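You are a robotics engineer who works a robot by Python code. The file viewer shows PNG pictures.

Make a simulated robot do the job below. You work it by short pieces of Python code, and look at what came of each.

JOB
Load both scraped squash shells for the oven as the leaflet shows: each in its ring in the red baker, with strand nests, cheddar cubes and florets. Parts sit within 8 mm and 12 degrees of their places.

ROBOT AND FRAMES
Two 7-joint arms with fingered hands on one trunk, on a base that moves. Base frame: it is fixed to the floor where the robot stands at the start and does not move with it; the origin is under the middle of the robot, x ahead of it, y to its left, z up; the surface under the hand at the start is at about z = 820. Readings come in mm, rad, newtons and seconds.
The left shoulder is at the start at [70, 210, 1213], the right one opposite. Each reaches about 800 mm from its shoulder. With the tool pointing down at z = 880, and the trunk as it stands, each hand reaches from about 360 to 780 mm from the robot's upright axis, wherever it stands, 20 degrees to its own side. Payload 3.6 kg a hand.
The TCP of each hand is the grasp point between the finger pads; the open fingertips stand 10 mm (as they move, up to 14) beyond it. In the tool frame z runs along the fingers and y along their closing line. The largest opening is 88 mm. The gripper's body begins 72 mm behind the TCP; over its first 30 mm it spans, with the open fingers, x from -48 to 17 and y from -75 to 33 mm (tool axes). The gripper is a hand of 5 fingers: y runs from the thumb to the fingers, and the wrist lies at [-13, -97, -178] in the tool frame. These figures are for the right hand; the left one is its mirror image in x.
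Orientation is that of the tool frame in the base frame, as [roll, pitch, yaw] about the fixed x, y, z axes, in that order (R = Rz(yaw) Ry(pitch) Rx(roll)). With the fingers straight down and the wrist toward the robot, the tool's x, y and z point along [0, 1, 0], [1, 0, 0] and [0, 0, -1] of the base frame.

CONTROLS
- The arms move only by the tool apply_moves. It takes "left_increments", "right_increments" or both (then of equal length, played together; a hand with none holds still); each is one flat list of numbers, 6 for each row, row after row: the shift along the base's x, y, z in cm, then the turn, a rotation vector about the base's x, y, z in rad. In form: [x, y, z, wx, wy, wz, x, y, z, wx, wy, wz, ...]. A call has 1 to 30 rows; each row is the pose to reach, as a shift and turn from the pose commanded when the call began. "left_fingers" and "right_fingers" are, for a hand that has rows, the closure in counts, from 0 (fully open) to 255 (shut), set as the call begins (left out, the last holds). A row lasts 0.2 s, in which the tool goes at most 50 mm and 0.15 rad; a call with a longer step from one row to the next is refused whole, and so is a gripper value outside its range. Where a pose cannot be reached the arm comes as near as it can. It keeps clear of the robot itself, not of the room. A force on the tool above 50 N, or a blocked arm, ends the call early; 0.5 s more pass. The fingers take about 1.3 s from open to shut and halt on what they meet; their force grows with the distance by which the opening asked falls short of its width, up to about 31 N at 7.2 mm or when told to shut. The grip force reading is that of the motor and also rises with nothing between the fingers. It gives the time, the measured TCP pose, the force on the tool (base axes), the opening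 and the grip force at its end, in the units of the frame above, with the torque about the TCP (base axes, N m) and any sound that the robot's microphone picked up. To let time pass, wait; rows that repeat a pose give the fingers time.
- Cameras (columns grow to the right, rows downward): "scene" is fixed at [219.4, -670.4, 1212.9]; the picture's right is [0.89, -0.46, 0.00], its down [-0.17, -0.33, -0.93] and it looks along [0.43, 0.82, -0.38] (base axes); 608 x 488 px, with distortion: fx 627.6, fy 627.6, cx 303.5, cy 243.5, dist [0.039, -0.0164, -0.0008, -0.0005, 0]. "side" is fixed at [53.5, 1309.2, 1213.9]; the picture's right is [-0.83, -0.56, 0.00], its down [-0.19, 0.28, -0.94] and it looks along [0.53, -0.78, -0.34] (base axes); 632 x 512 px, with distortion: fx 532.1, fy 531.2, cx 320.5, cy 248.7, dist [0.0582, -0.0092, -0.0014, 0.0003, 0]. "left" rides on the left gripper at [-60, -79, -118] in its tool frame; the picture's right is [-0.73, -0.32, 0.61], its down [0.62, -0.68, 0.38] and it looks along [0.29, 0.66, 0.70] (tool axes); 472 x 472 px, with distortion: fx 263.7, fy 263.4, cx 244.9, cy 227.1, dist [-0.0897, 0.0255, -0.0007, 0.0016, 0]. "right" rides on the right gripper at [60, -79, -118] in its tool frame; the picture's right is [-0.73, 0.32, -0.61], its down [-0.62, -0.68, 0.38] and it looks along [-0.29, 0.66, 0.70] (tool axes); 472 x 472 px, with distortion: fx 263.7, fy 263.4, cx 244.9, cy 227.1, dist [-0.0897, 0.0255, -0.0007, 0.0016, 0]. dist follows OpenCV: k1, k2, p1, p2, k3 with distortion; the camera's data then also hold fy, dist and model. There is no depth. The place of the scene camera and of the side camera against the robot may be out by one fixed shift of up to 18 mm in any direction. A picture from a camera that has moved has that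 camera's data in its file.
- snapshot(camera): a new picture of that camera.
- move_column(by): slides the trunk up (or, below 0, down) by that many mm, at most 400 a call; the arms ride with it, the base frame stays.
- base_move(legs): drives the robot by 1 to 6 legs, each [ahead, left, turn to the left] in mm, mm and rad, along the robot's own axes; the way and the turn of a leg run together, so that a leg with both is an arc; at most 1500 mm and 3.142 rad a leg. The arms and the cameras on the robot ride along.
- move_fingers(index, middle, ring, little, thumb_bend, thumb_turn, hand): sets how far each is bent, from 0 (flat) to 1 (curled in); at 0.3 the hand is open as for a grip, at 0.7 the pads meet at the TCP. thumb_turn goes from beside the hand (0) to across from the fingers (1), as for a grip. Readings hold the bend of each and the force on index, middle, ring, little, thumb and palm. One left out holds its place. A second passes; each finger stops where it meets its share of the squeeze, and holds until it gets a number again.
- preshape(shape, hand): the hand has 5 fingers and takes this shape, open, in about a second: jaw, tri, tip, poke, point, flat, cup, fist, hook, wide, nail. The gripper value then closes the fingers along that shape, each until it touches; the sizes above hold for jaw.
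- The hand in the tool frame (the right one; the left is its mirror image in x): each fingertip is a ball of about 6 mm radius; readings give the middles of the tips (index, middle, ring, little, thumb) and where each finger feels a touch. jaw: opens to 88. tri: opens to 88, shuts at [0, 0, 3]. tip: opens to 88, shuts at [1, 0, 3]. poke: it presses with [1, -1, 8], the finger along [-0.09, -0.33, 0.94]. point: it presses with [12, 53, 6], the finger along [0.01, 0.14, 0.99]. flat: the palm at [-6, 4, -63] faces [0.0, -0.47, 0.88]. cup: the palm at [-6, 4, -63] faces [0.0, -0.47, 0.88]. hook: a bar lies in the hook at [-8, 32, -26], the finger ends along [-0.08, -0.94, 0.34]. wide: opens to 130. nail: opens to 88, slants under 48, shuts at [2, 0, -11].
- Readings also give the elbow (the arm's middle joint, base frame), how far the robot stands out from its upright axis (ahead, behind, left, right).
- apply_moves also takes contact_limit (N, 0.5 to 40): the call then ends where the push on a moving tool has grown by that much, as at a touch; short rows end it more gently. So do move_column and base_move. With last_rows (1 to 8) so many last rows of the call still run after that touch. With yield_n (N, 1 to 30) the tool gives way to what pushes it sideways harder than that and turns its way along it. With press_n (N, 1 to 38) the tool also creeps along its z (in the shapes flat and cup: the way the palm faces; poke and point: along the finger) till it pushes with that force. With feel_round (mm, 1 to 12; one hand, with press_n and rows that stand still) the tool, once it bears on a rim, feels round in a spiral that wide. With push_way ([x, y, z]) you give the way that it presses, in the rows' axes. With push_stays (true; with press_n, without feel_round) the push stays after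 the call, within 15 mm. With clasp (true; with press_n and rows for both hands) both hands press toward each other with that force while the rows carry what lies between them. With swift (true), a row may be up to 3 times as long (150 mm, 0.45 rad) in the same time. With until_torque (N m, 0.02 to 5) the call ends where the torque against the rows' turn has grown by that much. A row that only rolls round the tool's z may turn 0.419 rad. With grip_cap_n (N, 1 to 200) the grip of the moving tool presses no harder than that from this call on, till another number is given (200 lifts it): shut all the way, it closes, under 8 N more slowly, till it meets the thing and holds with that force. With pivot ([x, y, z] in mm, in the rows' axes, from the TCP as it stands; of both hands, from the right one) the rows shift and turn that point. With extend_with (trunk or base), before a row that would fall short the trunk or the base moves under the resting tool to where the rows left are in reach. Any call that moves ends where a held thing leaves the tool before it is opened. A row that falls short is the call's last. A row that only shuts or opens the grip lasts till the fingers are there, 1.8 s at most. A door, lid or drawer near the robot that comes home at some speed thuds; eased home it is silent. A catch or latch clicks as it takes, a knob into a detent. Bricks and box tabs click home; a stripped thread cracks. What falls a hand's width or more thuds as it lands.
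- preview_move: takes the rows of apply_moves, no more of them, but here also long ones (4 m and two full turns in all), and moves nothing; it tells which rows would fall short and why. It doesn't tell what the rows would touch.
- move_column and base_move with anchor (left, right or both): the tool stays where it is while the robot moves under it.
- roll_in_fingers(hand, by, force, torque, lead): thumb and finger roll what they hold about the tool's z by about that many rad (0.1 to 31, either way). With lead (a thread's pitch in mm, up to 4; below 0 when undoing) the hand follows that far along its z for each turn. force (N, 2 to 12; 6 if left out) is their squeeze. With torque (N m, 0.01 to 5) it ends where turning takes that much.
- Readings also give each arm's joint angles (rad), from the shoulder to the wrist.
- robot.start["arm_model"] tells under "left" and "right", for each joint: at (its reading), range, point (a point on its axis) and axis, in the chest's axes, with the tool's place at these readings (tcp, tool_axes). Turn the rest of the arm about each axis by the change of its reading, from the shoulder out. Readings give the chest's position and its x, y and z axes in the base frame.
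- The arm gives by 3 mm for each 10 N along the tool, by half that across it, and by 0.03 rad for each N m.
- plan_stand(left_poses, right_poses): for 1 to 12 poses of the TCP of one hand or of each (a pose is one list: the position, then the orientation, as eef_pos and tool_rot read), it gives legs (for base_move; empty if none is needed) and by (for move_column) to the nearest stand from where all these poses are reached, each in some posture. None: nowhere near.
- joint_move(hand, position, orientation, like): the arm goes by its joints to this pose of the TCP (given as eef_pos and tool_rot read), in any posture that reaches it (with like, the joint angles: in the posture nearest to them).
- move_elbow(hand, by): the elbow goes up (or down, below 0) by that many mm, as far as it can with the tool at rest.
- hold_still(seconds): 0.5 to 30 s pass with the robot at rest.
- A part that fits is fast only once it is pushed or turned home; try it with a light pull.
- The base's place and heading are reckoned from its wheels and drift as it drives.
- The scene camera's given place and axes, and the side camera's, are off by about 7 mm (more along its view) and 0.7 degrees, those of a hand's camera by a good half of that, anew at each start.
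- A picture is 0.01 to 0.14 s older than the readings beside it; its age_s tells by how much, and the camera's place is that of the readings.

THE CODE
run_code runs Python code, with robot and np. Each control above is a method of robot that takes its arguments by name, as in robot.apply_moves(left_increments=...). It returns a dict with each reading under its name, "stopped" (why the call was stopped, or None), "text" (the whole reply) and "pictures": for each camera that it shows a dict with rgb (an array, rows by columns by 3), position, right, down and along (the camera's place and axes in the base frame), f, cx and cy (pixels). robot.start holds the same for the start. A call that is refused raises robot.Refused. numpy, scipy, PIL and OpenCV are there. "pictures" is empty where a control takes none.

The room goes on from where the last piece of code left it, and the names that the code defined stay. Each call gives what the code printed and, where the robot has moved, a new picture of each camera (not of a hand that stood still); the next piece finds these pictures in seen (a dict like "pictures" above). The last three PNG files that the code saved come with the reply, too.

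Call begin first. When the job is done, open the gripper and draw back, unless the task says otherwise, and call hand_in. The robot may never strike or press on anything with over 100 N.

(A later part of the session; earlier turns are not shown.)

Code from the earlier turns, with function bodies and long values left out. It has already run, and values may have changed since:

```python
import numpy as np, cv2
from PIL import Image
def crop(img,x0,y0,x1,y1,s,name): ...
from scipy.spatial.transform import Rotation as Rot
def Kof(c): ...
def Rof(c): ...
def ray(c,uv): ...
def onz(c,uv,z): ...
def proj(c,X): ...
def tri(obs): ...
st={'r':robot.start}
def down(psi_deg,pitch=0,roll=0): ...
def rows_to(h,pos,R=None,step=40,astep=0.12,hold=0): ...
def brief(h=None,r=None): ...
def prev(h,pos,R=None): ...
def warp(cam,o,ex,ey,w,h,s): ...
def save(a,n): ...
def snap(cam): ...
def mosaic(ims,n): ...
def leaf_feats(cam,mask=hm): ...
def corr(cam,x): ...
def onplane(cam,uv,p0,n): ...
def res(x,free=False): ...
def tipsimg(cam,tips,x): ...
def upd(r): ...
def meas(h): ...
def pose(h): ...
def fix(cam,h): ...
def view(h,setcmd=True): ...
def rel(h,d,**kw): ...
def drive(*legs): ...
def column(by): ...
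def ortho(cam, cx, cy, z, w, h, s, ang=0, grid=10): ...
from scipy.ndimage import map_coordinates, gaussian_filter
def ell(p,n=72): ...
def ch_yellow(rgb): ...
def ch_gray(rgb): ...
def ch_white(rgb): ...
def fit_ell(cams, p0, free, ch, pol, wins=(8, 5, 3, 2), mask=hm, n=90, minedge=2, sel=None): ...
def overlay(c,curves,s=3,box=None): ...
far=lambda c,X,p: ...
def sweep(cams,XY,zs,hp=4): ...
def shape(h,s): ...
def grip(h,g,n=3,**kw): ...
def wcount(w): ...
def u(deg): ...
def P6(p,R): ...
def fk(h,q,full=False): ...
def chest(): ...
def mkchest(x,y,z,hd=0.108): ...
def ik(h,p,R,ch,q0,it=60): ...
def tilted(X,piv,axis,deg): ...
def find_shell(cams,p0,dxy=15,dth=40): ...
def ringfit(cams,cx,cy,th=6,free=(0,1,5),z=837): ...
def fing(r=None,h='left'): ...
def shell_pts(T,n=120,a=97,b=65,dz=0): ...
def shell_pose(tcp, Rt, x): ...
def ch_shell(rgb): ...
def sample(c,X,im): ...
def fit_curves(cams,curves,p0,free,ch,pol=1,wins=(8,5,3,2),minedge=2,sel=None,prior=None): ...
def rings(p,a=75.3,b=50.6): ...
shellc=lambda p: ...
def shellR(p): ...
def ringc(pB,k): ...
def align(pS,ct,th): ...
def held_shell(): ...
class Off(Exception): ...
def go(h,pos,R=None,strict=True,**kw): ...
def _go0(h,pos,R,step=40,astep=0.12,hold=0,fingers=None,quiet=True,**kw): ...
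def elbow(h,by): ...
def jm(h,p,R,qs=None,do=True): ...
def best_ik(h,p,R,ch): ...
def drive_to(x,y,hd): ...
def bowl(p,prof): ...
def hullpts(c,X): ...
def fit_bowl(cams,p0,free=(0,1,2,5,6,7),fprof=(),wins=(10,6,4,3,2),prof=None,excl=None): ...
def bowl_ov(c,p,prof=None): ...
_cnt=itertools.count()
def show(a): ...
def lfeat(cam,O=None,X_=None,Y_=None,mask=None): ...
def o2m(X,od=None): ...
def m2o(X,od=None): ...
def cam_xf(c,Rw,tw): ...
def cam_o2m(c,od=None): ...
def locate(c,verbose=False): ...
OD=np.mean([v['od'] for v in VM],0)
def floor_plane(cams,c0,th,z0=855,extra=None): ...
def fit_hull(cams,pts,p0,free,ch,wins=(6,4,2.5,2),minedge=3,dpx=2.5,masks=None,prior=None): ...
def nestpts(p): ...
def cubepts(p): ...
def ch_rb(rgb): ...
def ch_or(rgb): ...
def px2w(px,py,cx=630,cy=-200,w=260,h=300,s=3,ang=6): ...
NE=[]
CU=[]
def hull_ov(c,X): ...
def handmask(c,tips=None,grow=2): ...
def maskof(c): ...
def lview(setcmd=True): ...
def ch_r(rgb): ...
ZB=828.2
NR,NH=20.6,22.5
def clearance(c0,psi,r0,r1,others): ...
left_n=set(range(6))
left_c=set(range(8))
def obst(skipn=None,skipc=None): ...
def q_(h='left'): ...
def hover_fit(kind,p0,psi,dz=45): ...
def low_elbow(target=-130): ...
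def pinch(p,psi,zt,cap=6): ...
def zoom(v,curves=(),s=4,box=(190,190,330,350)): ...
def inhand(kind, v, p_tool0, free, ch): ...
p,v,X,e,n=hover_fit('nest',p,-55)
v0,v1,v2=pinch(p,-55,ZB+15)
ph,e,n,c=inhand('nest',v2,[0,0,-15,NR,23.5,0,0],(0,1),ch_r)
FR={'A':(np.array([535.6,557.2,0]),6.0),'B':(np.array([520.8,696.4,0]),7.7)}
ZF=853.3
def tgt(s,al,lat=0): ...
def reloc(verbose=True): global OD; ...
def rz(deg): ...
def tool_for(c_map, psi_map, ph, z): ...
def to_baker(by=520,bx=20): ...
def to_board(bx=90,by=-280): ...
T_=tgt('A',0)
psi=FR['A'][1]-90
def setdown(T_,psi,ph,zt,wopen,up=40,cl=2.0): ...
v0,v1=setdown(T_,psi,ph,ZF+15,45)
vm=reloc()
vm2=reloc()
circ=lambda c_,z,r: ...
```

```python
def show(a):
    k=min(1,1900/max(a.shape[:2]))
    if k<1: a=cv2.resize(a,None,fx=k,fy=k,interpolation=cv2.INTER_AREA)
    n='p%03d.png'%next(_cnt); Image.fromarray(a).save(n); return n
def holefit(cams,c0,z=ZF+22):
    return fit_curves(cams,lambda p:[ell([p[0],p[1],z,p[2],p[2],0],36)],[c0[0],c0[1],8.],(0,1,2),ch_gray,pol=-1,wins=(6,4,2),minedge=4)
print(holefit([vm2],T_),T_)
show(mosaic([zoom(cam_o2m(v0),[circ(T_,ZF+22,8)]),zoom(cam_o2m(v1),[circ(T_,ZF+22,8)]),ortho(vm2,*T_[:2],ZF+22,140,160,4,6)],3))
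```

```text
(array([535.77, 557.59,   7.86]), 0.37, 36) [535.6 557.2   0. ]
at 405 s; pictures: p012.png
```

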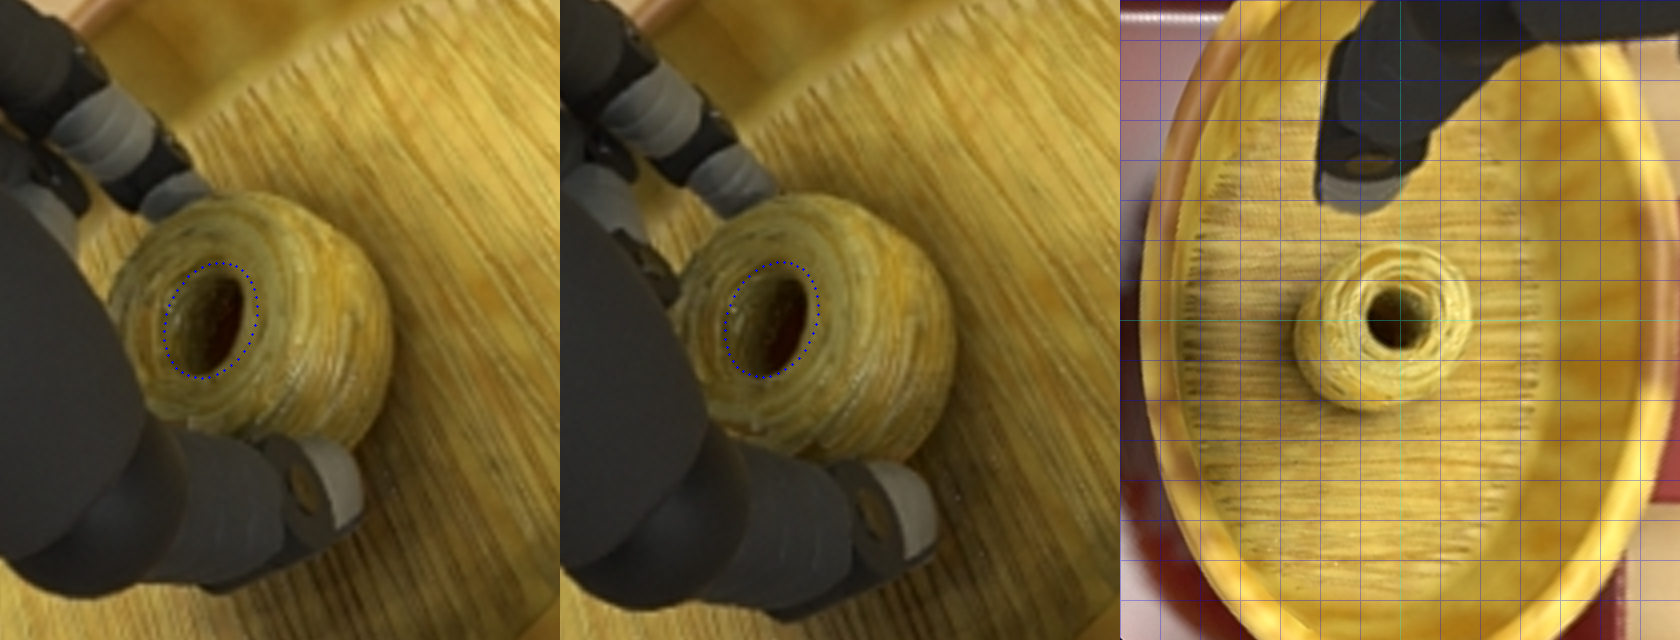

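```python
left_n.discard(4)
BO=np.zeros(2)   # survey frame -> present odometry
def find_board(v,rng=32):
    global BO
    im=gaussian_filter(ch_r(v['rgb']),1.0); Pin=[];Pout=[]
    for X in [nestpts(NE[i]) for i in left_n]+[cubepts(CU[i]) for i in left_c]:
        Hh=hull_ov(v,X+[*BO,0]); Hh=Hh[np.linspace(0,len(Hh)-1,14).astype(int)]; c0=X.mean(0)+[*BO,0]; d=Hh-c0; d/=np.linalg.norm(d,axis=1)[:,None]
        Pin.append(Hh-d*3); Pout.append(Hh+d*3.5)
    Pin=np.vstack(Pin);Pout=np.vstack(Pout); n=len(Pin); PP=np.vstack([Pin,Pout]); best=[]
    for dx in np.arange(-rng,rng+1,2.):
        for dy in np.arange(-rng,rng+1,2.):
            a,ok=sample(v,PP+[dx,dy,0],im); ok=ok[:n]&ok[n:]; best.append((np.sum((a[:n]-a[n:])[ok])/max(ok.sum(),n/3),dx,dy))
    s,dx,dy=max(best); BO=BO+[dx,dy]; print('board shift',dx,dy,'score',round(s,1)); return s
def travel_pose(psi=-45):
    bx,by,bh=st['r']['robot x, y, heading']; h=np.degrees(bh)
    go('left',np.array([bx,by,1000])+520*u(h)+150*u(h+90),down(psi),step=30)
def fetch_nest(i,psi):
    p0=NE[i].copy(); p0[:2]+=BO
    go('left',(*p0[:2],975),down(psi),step=30); low_elbow()
    v=lview(); 
    if find_board(v)<12: raise Off('board not found')
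    p0=NE[i].copy(); p0[:2]+=BO
    p,v,X,e,n=hover_fit('nest',p0,psi)
    if e>0.7 or n<35 or np.linalg.norm(p[:2]-p0[:2])>6: show(zoom(v,[hull_ov(v,X)])); raise Off('doubtful fit')
    v0,v1,v2=pinch(p,psi,ZB+15)
    w=st['r']['left_gripper_width']
    if not 31<w<39: raise Off('width')
    ph,e,n,c=inhand('nest',v2,[-1.5,0,-15,NR,23.5,0,0],(0,1),ch_r); print('in hand',ph[:2],e,n)
    left_n.discard(i); go('left',(*p[:2],975),step=25)
    return ph,[zoom(v0,[hull_ov(v0,nestpts(p))]),zoom(c,[hull_ov(c,nestpts(ph))])]
def leave_baker(w,psi=-45,**kw):
    p,R=pose('left'); go('left',(p[0],p[1],max(p[2],960)),R,step=25); travel_pose(psi); grip('left',wcount(w),n=2); to_board(**kw)
leave_baker(52)
ph,ims=fetch_nest(2,-58); show(mosaic(ims,2))
```

```text
base [77.3, -274.3, 0.142] None
elbow [322.4, 135.7, 1171.6] [ 1.05  0.66 -1.29  1.64  1.34 -0.92 -0.29] None
board shift -6.0 -4.0 score 30.8
nest [ 582.69 -141.33  828.2    20.6    23.5 ] shift [-1.17  0.98] 0.28 68 [ 0.91  0.61 -1.32  1.51  1.28 -0.77 -0.39]
w 33.8 F [5.7, 0.0, 0.0, 0.0, 5.9, 0.0] tips [0.7, 23.1, 2.8] [0.2, -23.8, 2.9]
w 35.2 F [5.5, 0.0, 0.0, 0.1, 5.5, 0.0] tips [0.1, 22.6, 3.2] [0.3, -25.0, 2.6]
in hand [-3.09 -1.11] 0.29 39
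at 425 s; pictures: scene, right, left, side, p013.png
```

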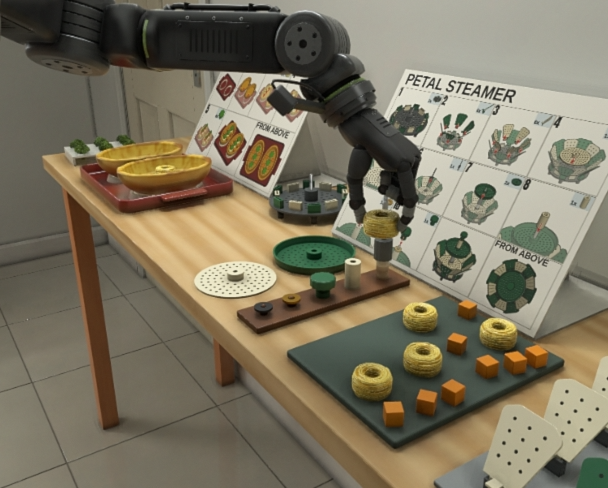

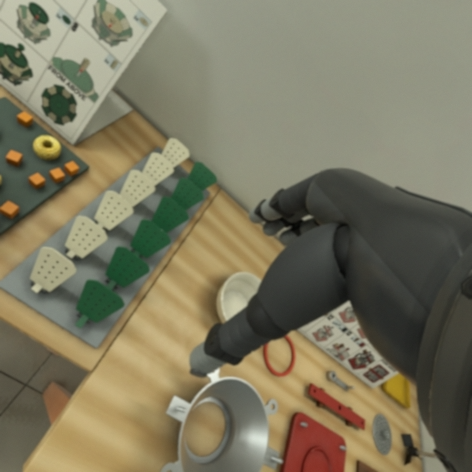

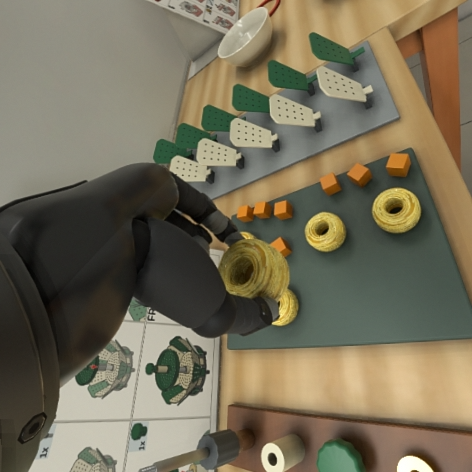

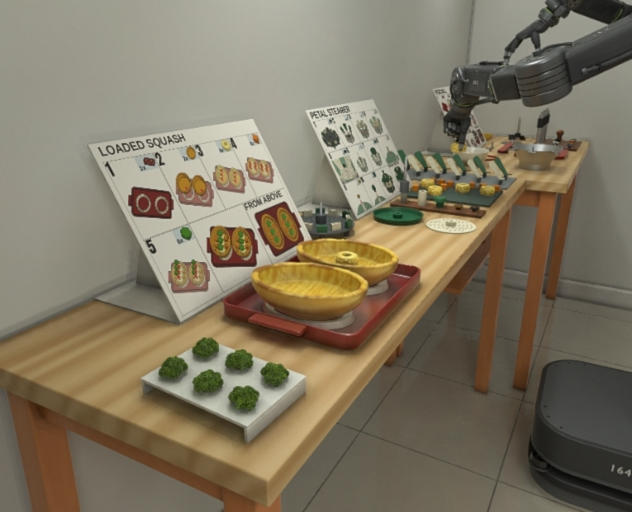

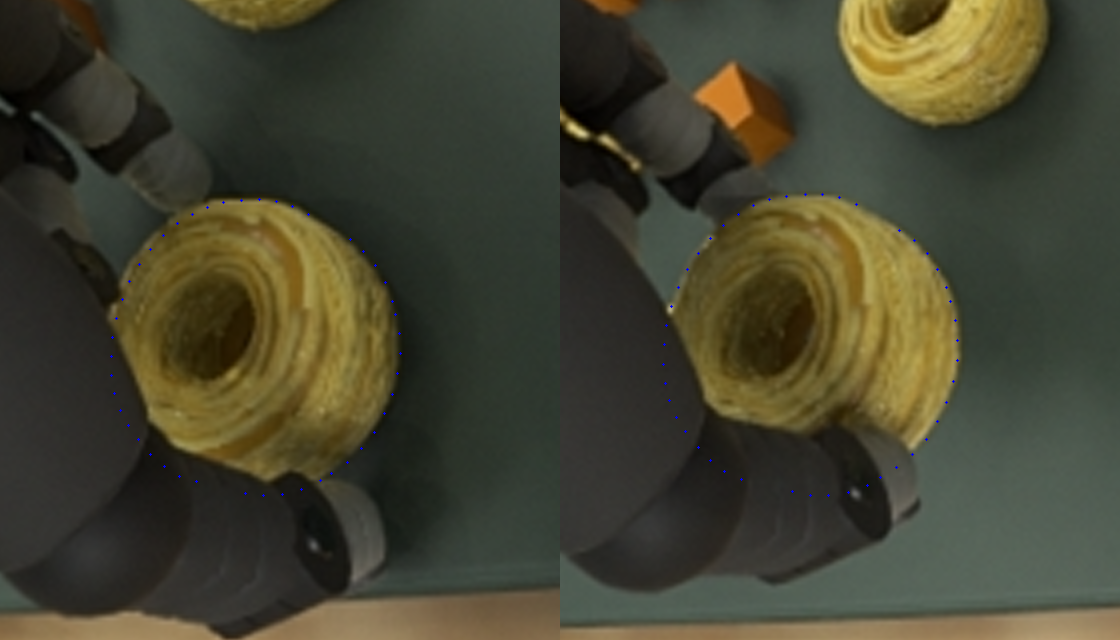

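```python
def wall_clear(al,lat,dpsi,circles,off=0):
    out=[]
    for y,r,h in circles:
        k=min(h/28,1)**.7; E=ell([0,0,0,75+11*k,50+6.5*k,0],400)[:,:2]; c0=np.array([al,lat])+(y+off)*u(dpsi)[:2]
        inside=(c0[0]/(75+11*k))**2+(c0[1]/(50+6.5*k))**2<1
        out.append(round((1 if inside else -1)*np.linalg.norm(E-c0,axis=1).min()-r,1))
    return out
C44=[(28,6.5,11),(35,7,20),(35.5,7,28),(-28,6.5,12),(-34,7.5,24),(-35,7.5,28)]
for d in (-90,-94,-98,-102): print(d,np.array(wall_clear(44.5,0,d,C44,1.5)))
def place_nest(s,al,ph,by=520):
    travel_pose(-55); to_baker(by); vm=reloc()
    T_=tgt(s,al); psi=FR[s][1]-90-4*np.sign(al)
    go('left',*tool_for(T_,psi,ph,ZF+15+75),step=25); low_elbow(); vm=reloc()
    go('left',*tool_for(T_,psi,ph,ZF+15+37),step=15,hold=1); vm=reloc(); print(q_())
    v0,v1=setdown(T_,psi,ph,ZF+15,43)
    rel('left',(0,10,40),step=20); vm2=reloc()
    h,e,n=holefit([vm2],T_); print('hole',h,'err',h[:2]-T_[:2],e,n)
    return [zoom(cam_o2m(v1),[circ(T_,ZF+22,8)]),ortho(vm2,*T_[:2],ZF+22,140,160,4,FR[s][1])]
show(mosaic(place_nest('A',44.5,ph),2))
```

```text
-90 [7.  2.3 3.5 9.9 6.3 6.1]
-94 [8.1 3.5 4.6 9.1 5.3 5.2]
-98 [9.2 4.7 5.8 8.3 4.4 4.3]
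-102 [10.3  6.   7.1  7.5  3.7  3.5]
base [4.9, 507.7, 0.115] None
n 124 rms 0.18 od [19.31  8.88] 0.06 dz 0.2 tilt [-1.   0.5]
n 143 rms 0.23 od [19.39  8.64] -0.17 dz -0.3 tilt [ 1.  -0.2]
n 67 rms 0.29 od [19.37  8.16] 0.06 dz 0.2 tilt [ 0.8 -0.4]
[ 1.06  0.15 -1.26  0.85  1.64 -1.09 -1.19]
  stop: stopped in row 5 (left hand): the force on the tool changed by as much as was asked; the c
down at z 870.3 of 868.3 F [-0.2, 0.9, 0.3] [5.7, 0.1, 0.1, 0.1, 5.6, 0.0]
open 43.5 [0.0, 0.0, 0.0, 0.1, 0.0, 0.0]
n 140 rms 0.23 od [19.09  6.64] -0.12 dz -0.8 tilt [0.5 0.8]
hole [579.48 559.09   8.2 ] err [-0.37 -2.76] 0.27 36
at 443 s; pictures: scene, right, left, side, p014.png
```

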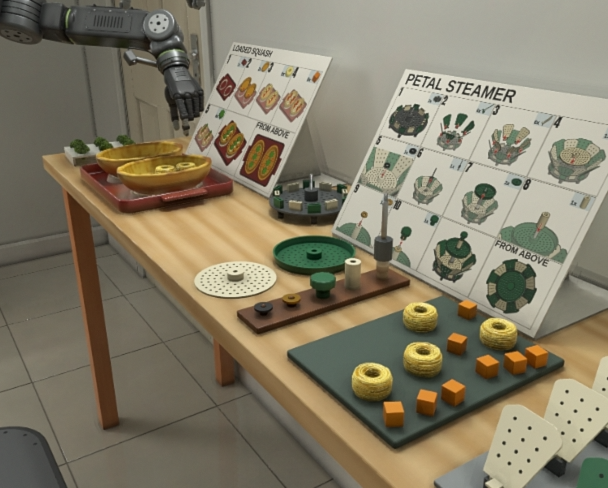

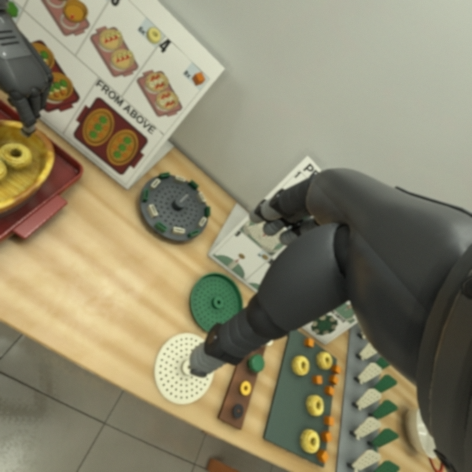

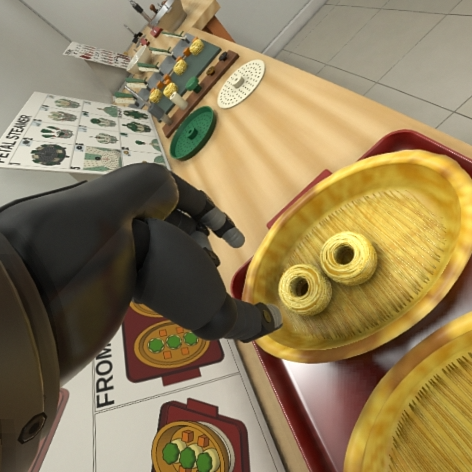

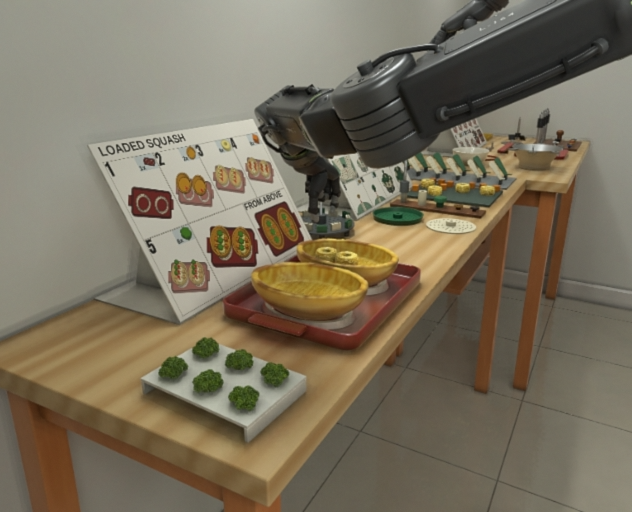

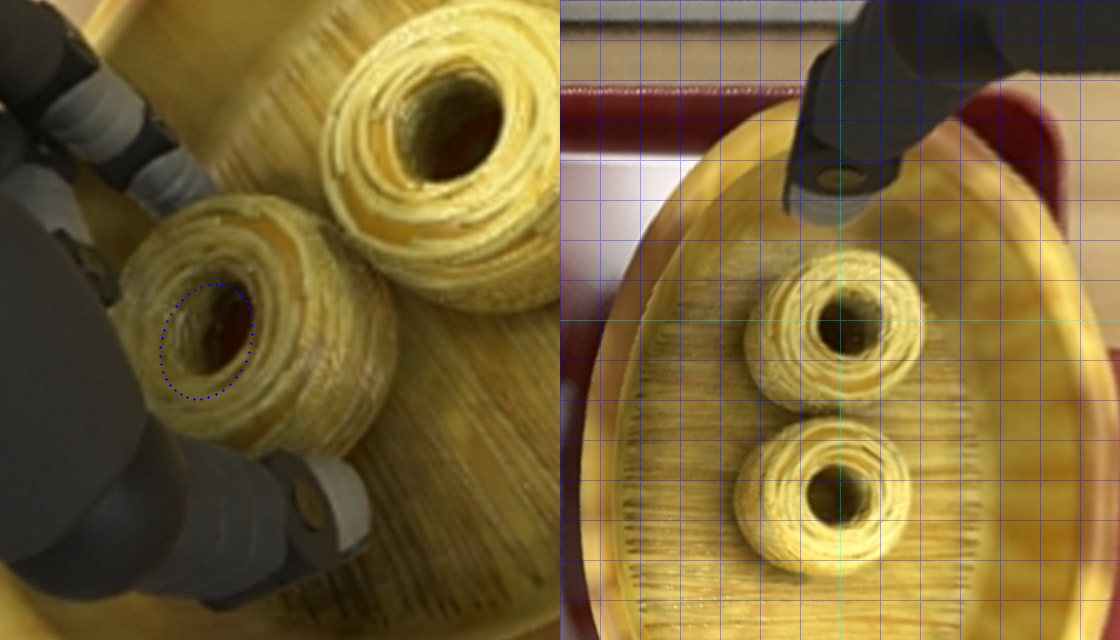

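```python
def setdown(T_,psi,ph,zt,wopen,up=40,cl=2.0,recheck=True):
    p,R=tool_for(T_,psi,ph,zt)
    r=go('left',p+[0,0,6],R,step=5,contact_limit=cl,hold=1)
    if r['stopped']: brief('left'); raise Off('early touch')
    if recheck:
        v=lview(); vm=locate(v)
        if vm['n']>=30 and vm['rms']<0.5:
            c_=vm['tcp']+vm['Rt']@np.array([ph[1],ph[0],0]); d=(T_-c_)[:2]; print('  at +6: part off by',-d,'z',round(vm['tcp'][2]-zt,1),'n',vm['n'])
            if np.linalg.norm(d)>4: raise Off('large correction')
            p=np.r_[v['tcp'][:2]+d*0.9,v['tcp'][2]-(vm['tcp'][2]-zt)]; R=v['Rt']
            go('left',p+[0,0,5],R)
    r=go('left',p-[0,0,1.5],R,step=1.5,contact_limit=cl,hold=1)
    v0=lview(False); print('  down at z',round(v0['tcp'][2],1),'of',round(zt,1),'F',r['left_ft_force'],r['left_finger forces'])
    if v0['tcp'][2]>zt+3: raise Off('too high')
    r=grip('left',wcount(wopen),n=5); print('  open',r['left_gripper_width'],r['left_finger forces'])
    v1=lview(False)
    p0,R0=pose('left'); r=go('left',p0+[0,0,up],R0,step=5)
    return v0,v1
T_=tgt('A',44.5); psi=FR['A'][1]-90-6; cur=np.array([579.5,559.1,0])
grip('left',wcount(45),n=3)
go('left',*tool_for(cur,psi,[-1.5,-.5],ZF+15+35),step=15,hold=1); vm=reloc()
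r=go('left',*tool_for(cur,psi,[-1.5,-.5],ZF+16),step=4,contact_limit=2,hold=1,quiet=False)
if not r['stopped']:
    r=grip('left',255,n=7,grip_cap_n=6); print(r['left_gripper_width'],r['left_finger forces'])
    rel('left',(0,0,6),step=3,hold=1); v=lview()
    Rw=down(0)@v['Rt'].T; c=cam_xf(v,Rw,-Rw@v['tcp']); c['mask']=np.zeros((472,472),np.uint8)
    hh,e,n=holefit([c],[-2.5,-1],z=6.5); print('hole in hand',hh,e,n)
    show(zoom(c,[circ(hh,6.5,hh[2])]))
```

```text
n 73 rms 0.21 od [19.8   8.57] -0.09 dz 0.0 tilt [-0.  0.]
left pos [560.4, 550.8, 870.0] rot [-3.138, 0.0, 0.0] F [-0.1, 0.2, -0.5] w 44.9 gf 0.0 ff [0.1, 0.0, 0.0, 0.0, 0.0, 0.0] q [ 1.    0.07 -1.19  0.69  1.61 -1.1  -1.33]
33.9 [6.1, 0.0, 0.1, 0.0, 6.1, 0.1]
hole in hand [-2.67 -2.17  7.38] 0.32 36
at 450 s; pictures: scene, left, side, p015.png
```

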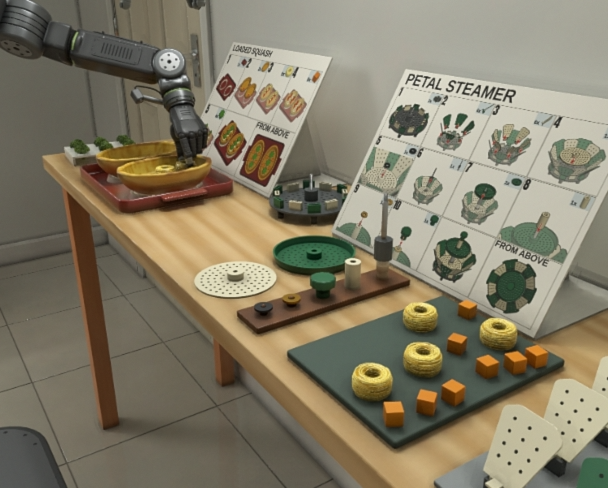

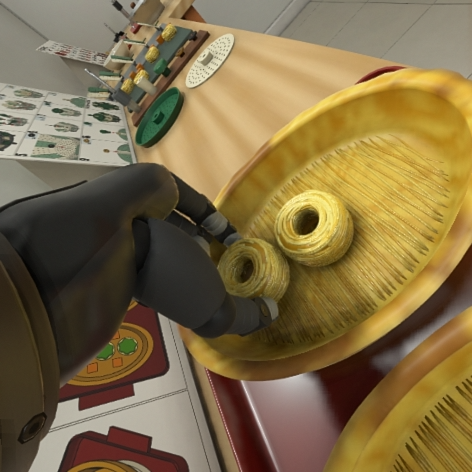

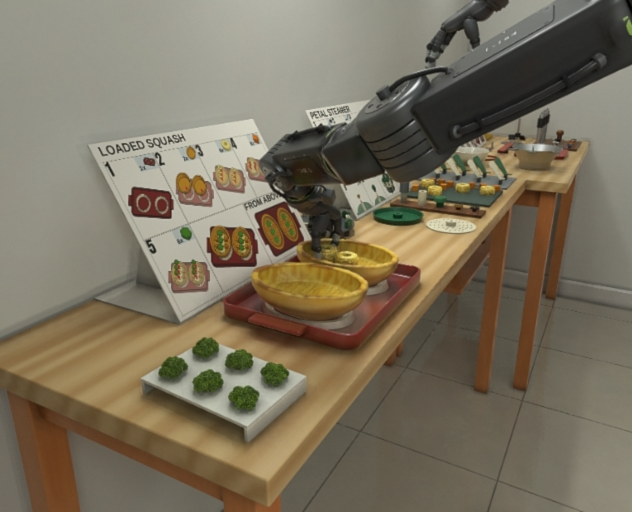

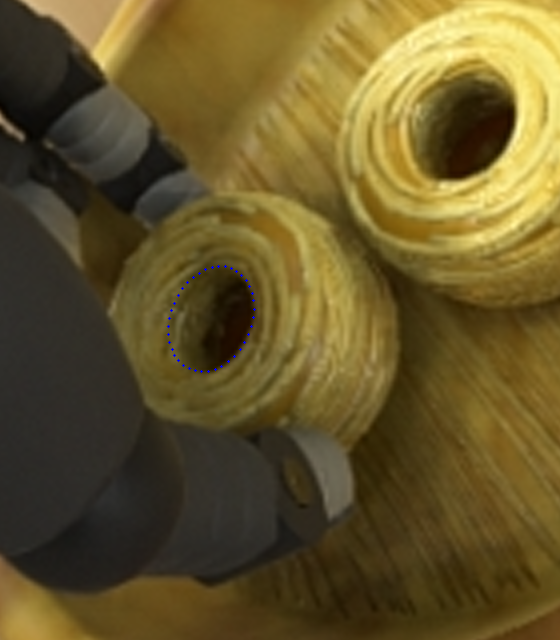

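```python
v0,v1=setdown(T_,psi,np.array([-2.3,-1.8]),ZF+16,43)
rel('left',(0,10,40),step=20); vm2=reloc()
h,e,n=holefit([vm2],T_); print('hole',h,'err',h[:2]-T_[:2],e,n)
ims=[ortho(vm2,*T_[:2],ZF+22,140,160,4,6)]
leave_baker(52)
ph,i2=fetch_nest(1,-58); show(mosaic(ims+i2,3))
```

```text
at +6: part off by [-1.33 -1.57] z 6.1 n 42
  down at z 869.3 of 869.3 F [-0.1, 1.0, 1.4] [6.1, 0.0, 0.0, 0.0, 6.3, 0.1]
  open 43.9 [0.0, 0.0, 0.1, 0.0, 0.0, 0.0]
n 138 rms 0.24 od [19.66  7.16] -0.03 dz 0.1 tilt [0.3 0.2]
hole [580.07 559.82   8.27] err [ 0.21 -2.03] 0.47 36
base [74.9, -313.4, 0.133] None
board shift -2.0 2.0 score 31.8
nest [ 639.91 -141.81  828.2    20.6    23.5 ] shift [-1.72  0.34] 0.26 66 [ 0.93  0.5  -1.2   1.18  1.46 -0.86 -0.72]
w 33.3 F [5.5, 0.0, 0.0, 0.0, 5.5, 0.1] tips [0.2, 23.3, 4.4] [0.0, -23.9, 2.8]
w 33.9 F [5.5, 0.1, 0.0, 0.0, 5.5, 0.0] tips [0.2, 23.3, 4.4] [-0.9, -24.1, 1.9]
in hand [-1.42 -1.74] 0.24 39
at 478 s; pictures: scene, right, left, side, p016.png
```

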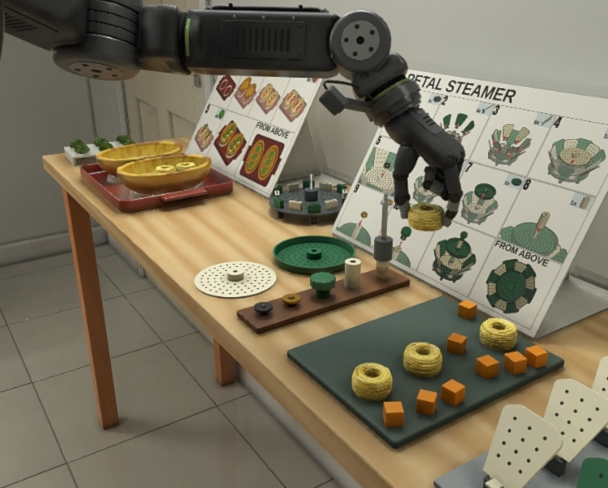

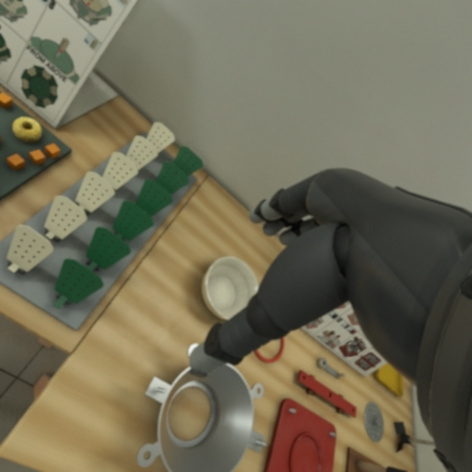

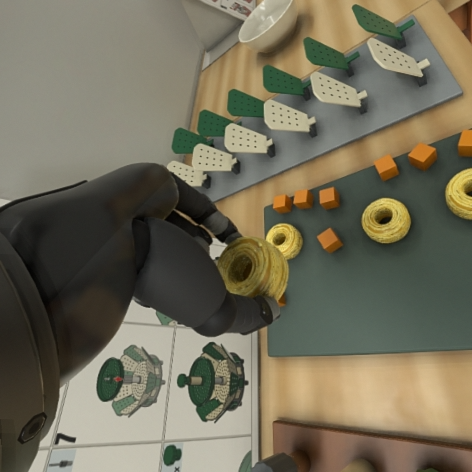

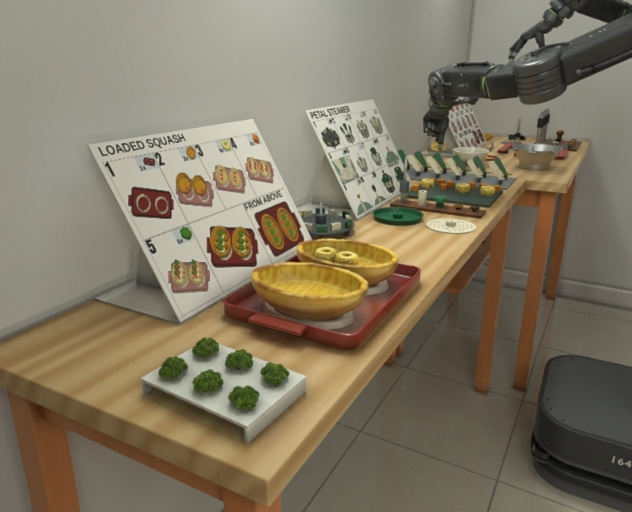

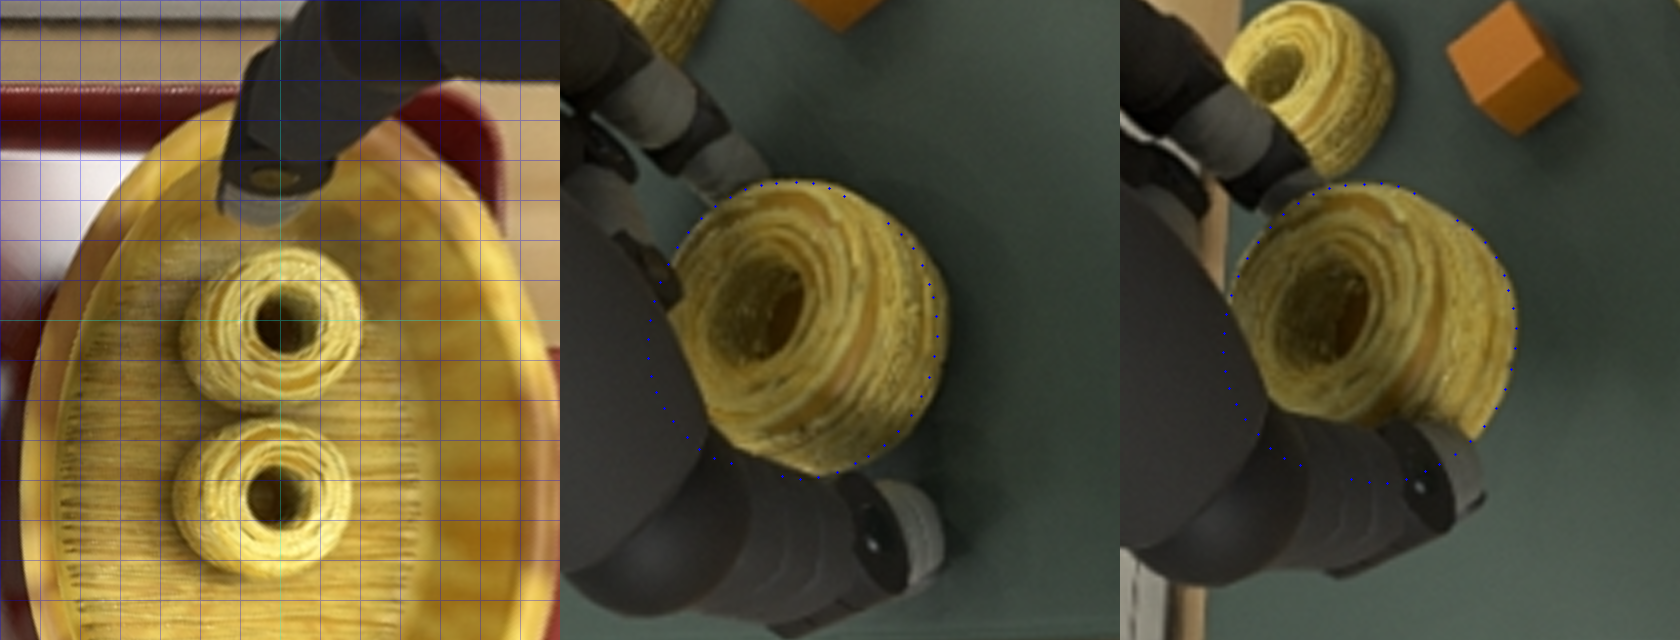

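```python
show(mosaic(place_nest('A',-44.5,ph[:2]+[0.5,0]),2))
```

```text
base [-2.5, 515.4, 0.115] None
n 114 rms 0.19 od [25.62  6.59] -0.42 dz 0.3 tilt [1.4 0.4]
n 131 rms 0.24 od [25.45  6.9 ] -0.64 dz -0.5 tilt [0.4 0.6]
n 63 rms 0.26 od [26.7   6.67] -0.63 dz -0.5 tilt [-0.2  0.7]
[ 0.93  0.41 -1.33  1.51  1.33 -0.93 -0.58]
locate: few matches 16
  stop: stopped in row 6 (left hand): the force on the tool changed by as much as was asked; the c
  down at z 869.0 of 868.3 F [-0.3, 0.7, 0.7] [5.4, 0.1, 0.0, 0.1, 5.6, 0.1]
  open 44.5 [0.0, 0.0, 0.1, 0.1, 0.0, 0.0]
n 131 rms 0.21 od [26.27  6.32] -0.54 dz -0.6 tilt [0.3 0.7]
hole [491.05 551.     7.98] err [-0.29 -1.55] 0.21 36
at 497 s; pictures: scene, right, left, side, p017.png
```

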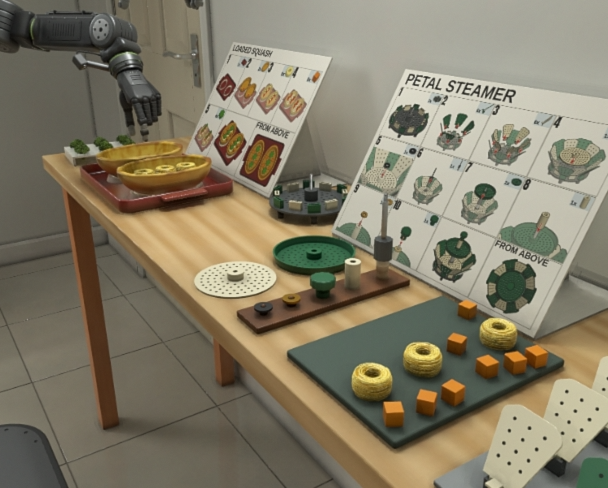

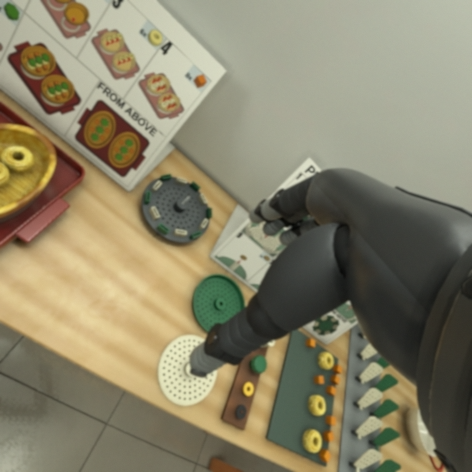

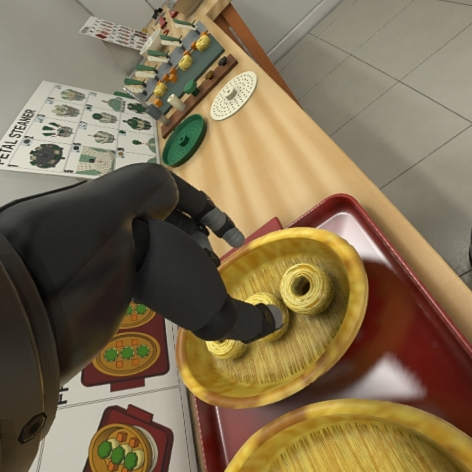

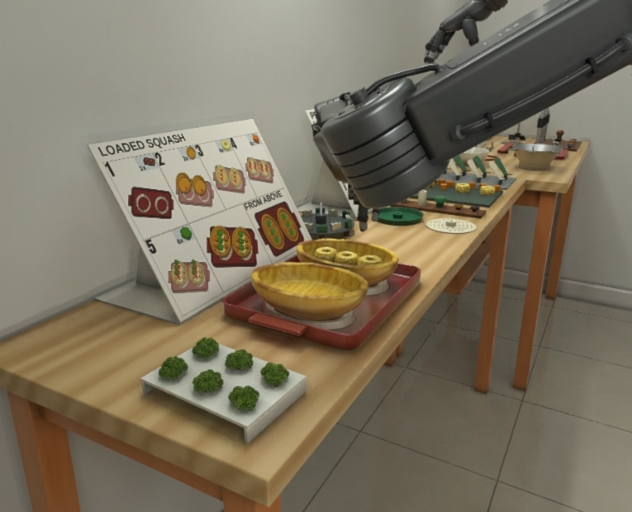

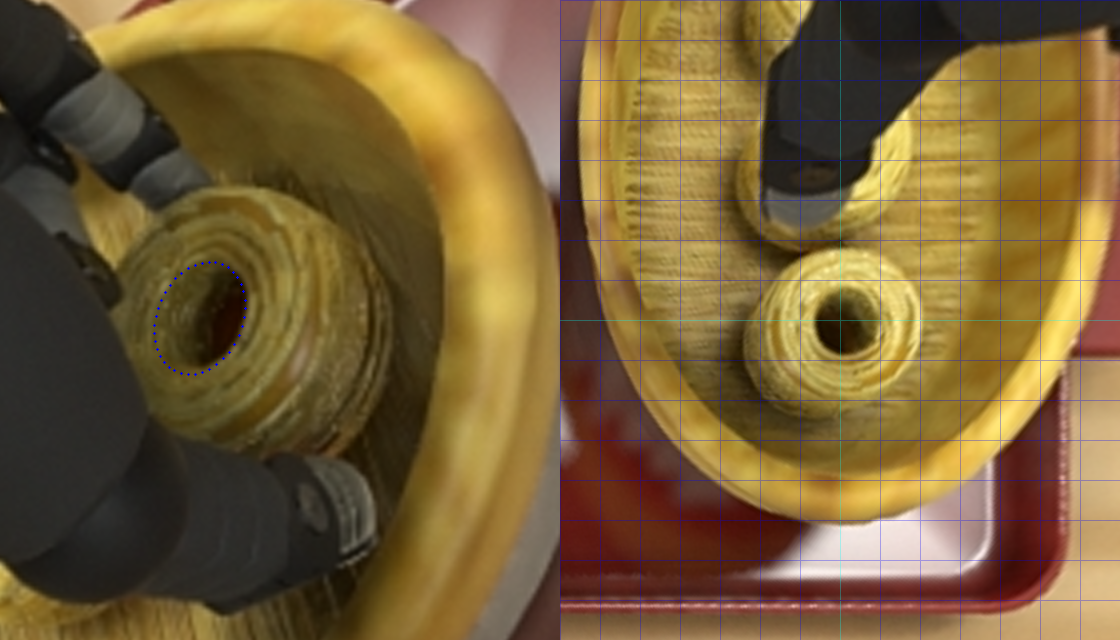

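```python
leave_baker(52)
print([(ps,int(clearance(NE[3],ps,26,38,obst(3)))) for ps in range(-80,1,10)])
ph,i2=fetch_nest(3,-45)
show(mosaic(i2+place_nest('B',0,ph[:2]+[0.7,0],by=640),4))
```

```text
base [67.8, -297.8, 0.1] None
[(-80, 8), (-70, 13), (-60, 18), (-50, 14), (-40, 12), (-30, 12), (-20, 12), (-10, 7), (0, 2)]
board shift 0.0 2.0 score 32.2
nest [ 587.42 -216.98  828.2    20.6    23.5 ] shift [0.41 0.99] 0.26 67 [ 0.85  0.5  -1.27  1.54  0.87 -0.83  0.12]
w 34.0 F [5.9, 0.0, 0.0, 0.0, 5.7, 0.0] tips [0.8, 22.4, 2.8] [0.6, -25.1, 3.0]
w 34.3 F [6.1, 0.1, 0.0, 0.0, 6.0, 0.0] tips [0.8, 22.4, 2.8] [1.1, -25.7, 2.1]
in hand [-1.52  0.15] 0.23 40
base [4.5, 658.8, 0.105] None
n 309 rms 0.16 od [18.06  8.63] -0.5 dz 0.3 tilt [-0.7 -0.2]
n 167 rms 0.24 od [18.    8.61] -0.47 dz 0.8 tilt [ 0.2 -0.3]
n 38 rms 0.29 od [17.59 10.06] -1.15 dz 0.7 tilt [-0.3 -0.7]
NOT LOCATED 38
[ 0.93  0.36 -1.26  1.37  1.4  -0.98 -0.74]
  down at z 867.7 of 868.3 F [-0.4, -0.5, 0.6] [5.6, 0.0, 0.0, 0.0, 5.5, 0.0]
  open 44.6 [0.1, 0.0, 0.0, 0.0, 0.0, 0.1]
n 159 rms 0.24 od [19.22  8.37] -0.44 dz 0.6 tilt [-0.8 -0.5]
hole [521.5  696.37   7.96] err [ 0.7  -0.03] 0.27 36
at 537 s; pictures: scene, right, left, side, p018.png
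```

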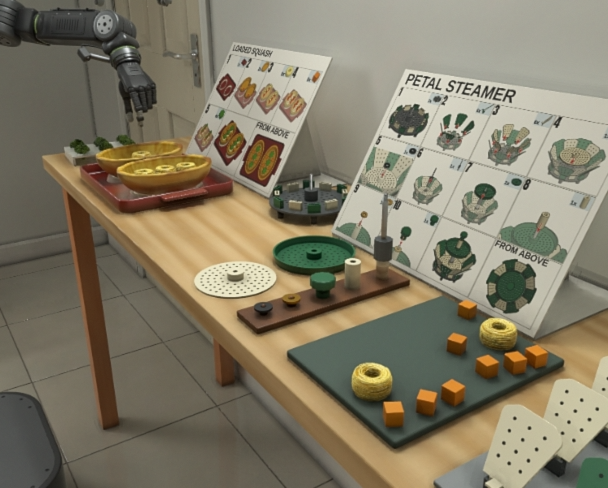

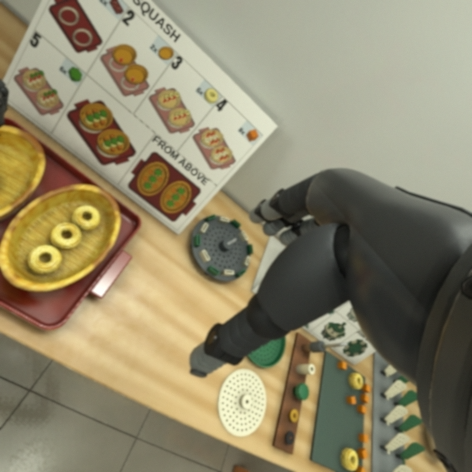

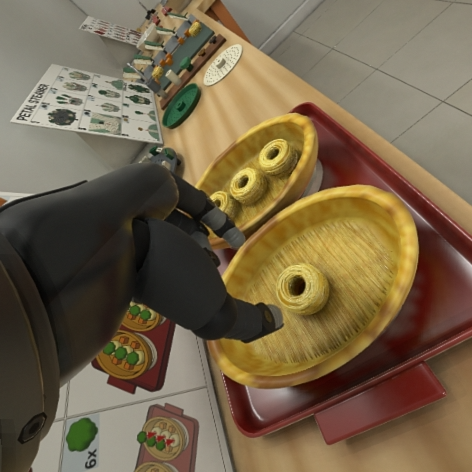

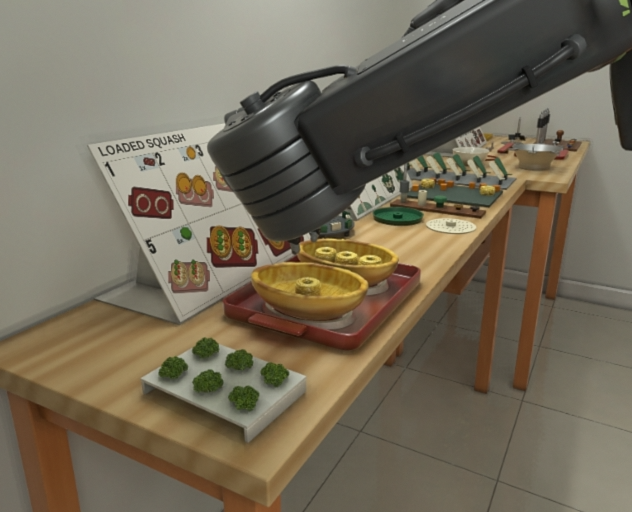

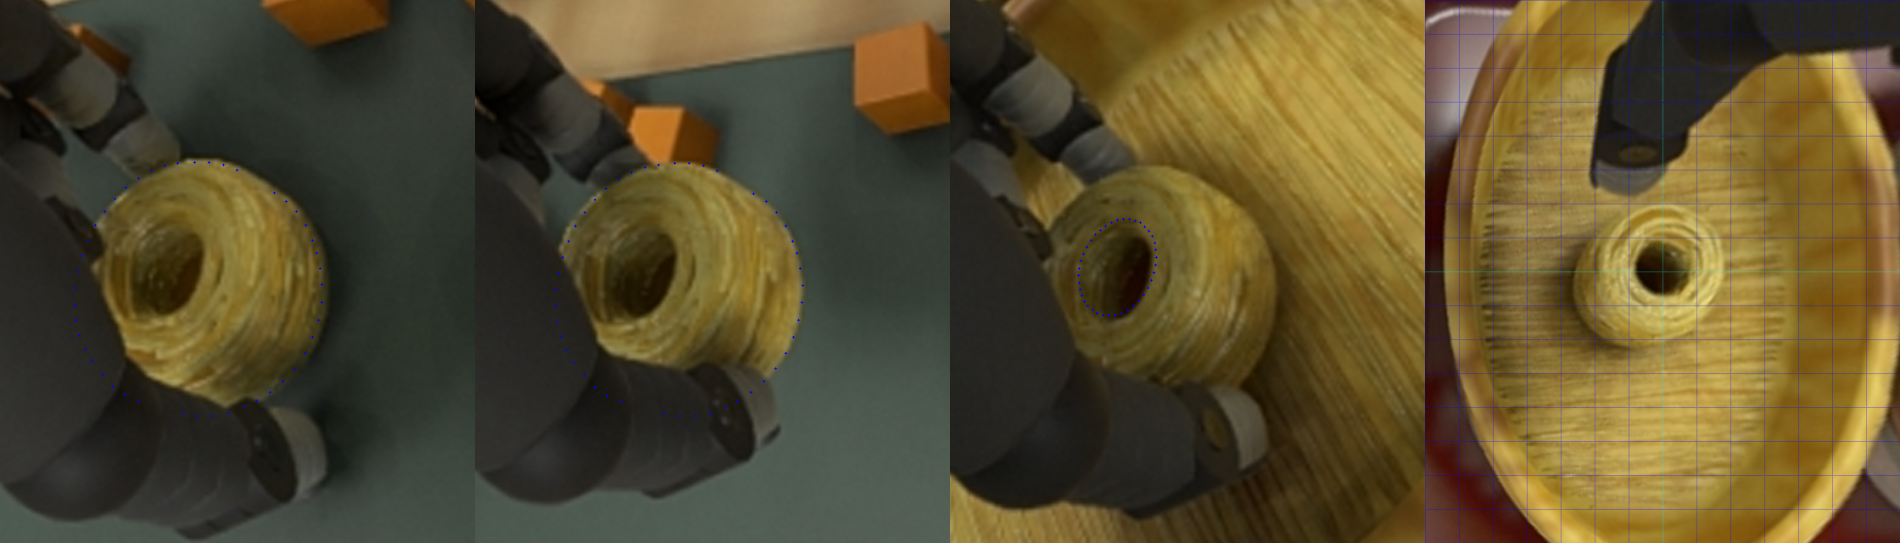

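```python
leave_baker(52)
ph,i2=fetch_nest(5,-28)
show(mosaic(i2+place_nest('B',-44.5,ph[:2]+[0.7,0],by=640),4))
```

```text
base [83.9, -276.4, 0.144] None
board shift 6.0 -6.0 score 28.0
nest [ 519.94 -234.95  828.2    20.6    23.5 ] shift [-1.93 -0.98] 0.25 68 [ 0.78  0.47 -1.4   1.86  0.39 -1.08  0.81]
w 33.8 F [5.2, 0.1, 0.1, 0.0, 5.3, 0.0] tips [-0.3, 23.2, 3.8] [-0.2, -24.3, 3.5]
w 34.3 F [5.2, 0.0, 0.0, 0.0, 5.3, 0.0] tips [-0.3, 23.2, 3.8] [-0.2, -24.3, 3.5]
in hand [-1.28 -1.76] 0.25 40
base [19.9, 613.0, 0.086] None
n 251 rms 0.17 od [24.61  8.56] -0.86 dz -0.7 tilt [-0.3 -0.4]
n 108 rms 0.26 od [26.85  7.1 ] -0.97 dz -0.7 tilt [0.7 1. ]
n 32 rms 0.35 od [29.24  7.57] -0.5 dz -0.3 tilt [-0.2  0.3]
NOT LOCATED 32
[ 0.91  0.65 -1.39  1.75  1.3  -0.83 -0.48]
  down at z 867.7 of 868.3 F [0.8, 0.0, 1.1] [5.4, 0.0, 0.0, 0.0, 5.3, 0.0]
  open 44.9 [0.0, 0.1, 0.0, 0.0, 0.1, 0.1]
n 114 rms 0.23 od [26.47  8.59] -1.0 dz -0.3 tilt [0.7 0.4]
hole [477.04 693.71   8.25] err [0.34 3.27] 0.43 36
at 578 s; pictures: scene, right, left, side, p019.png
```

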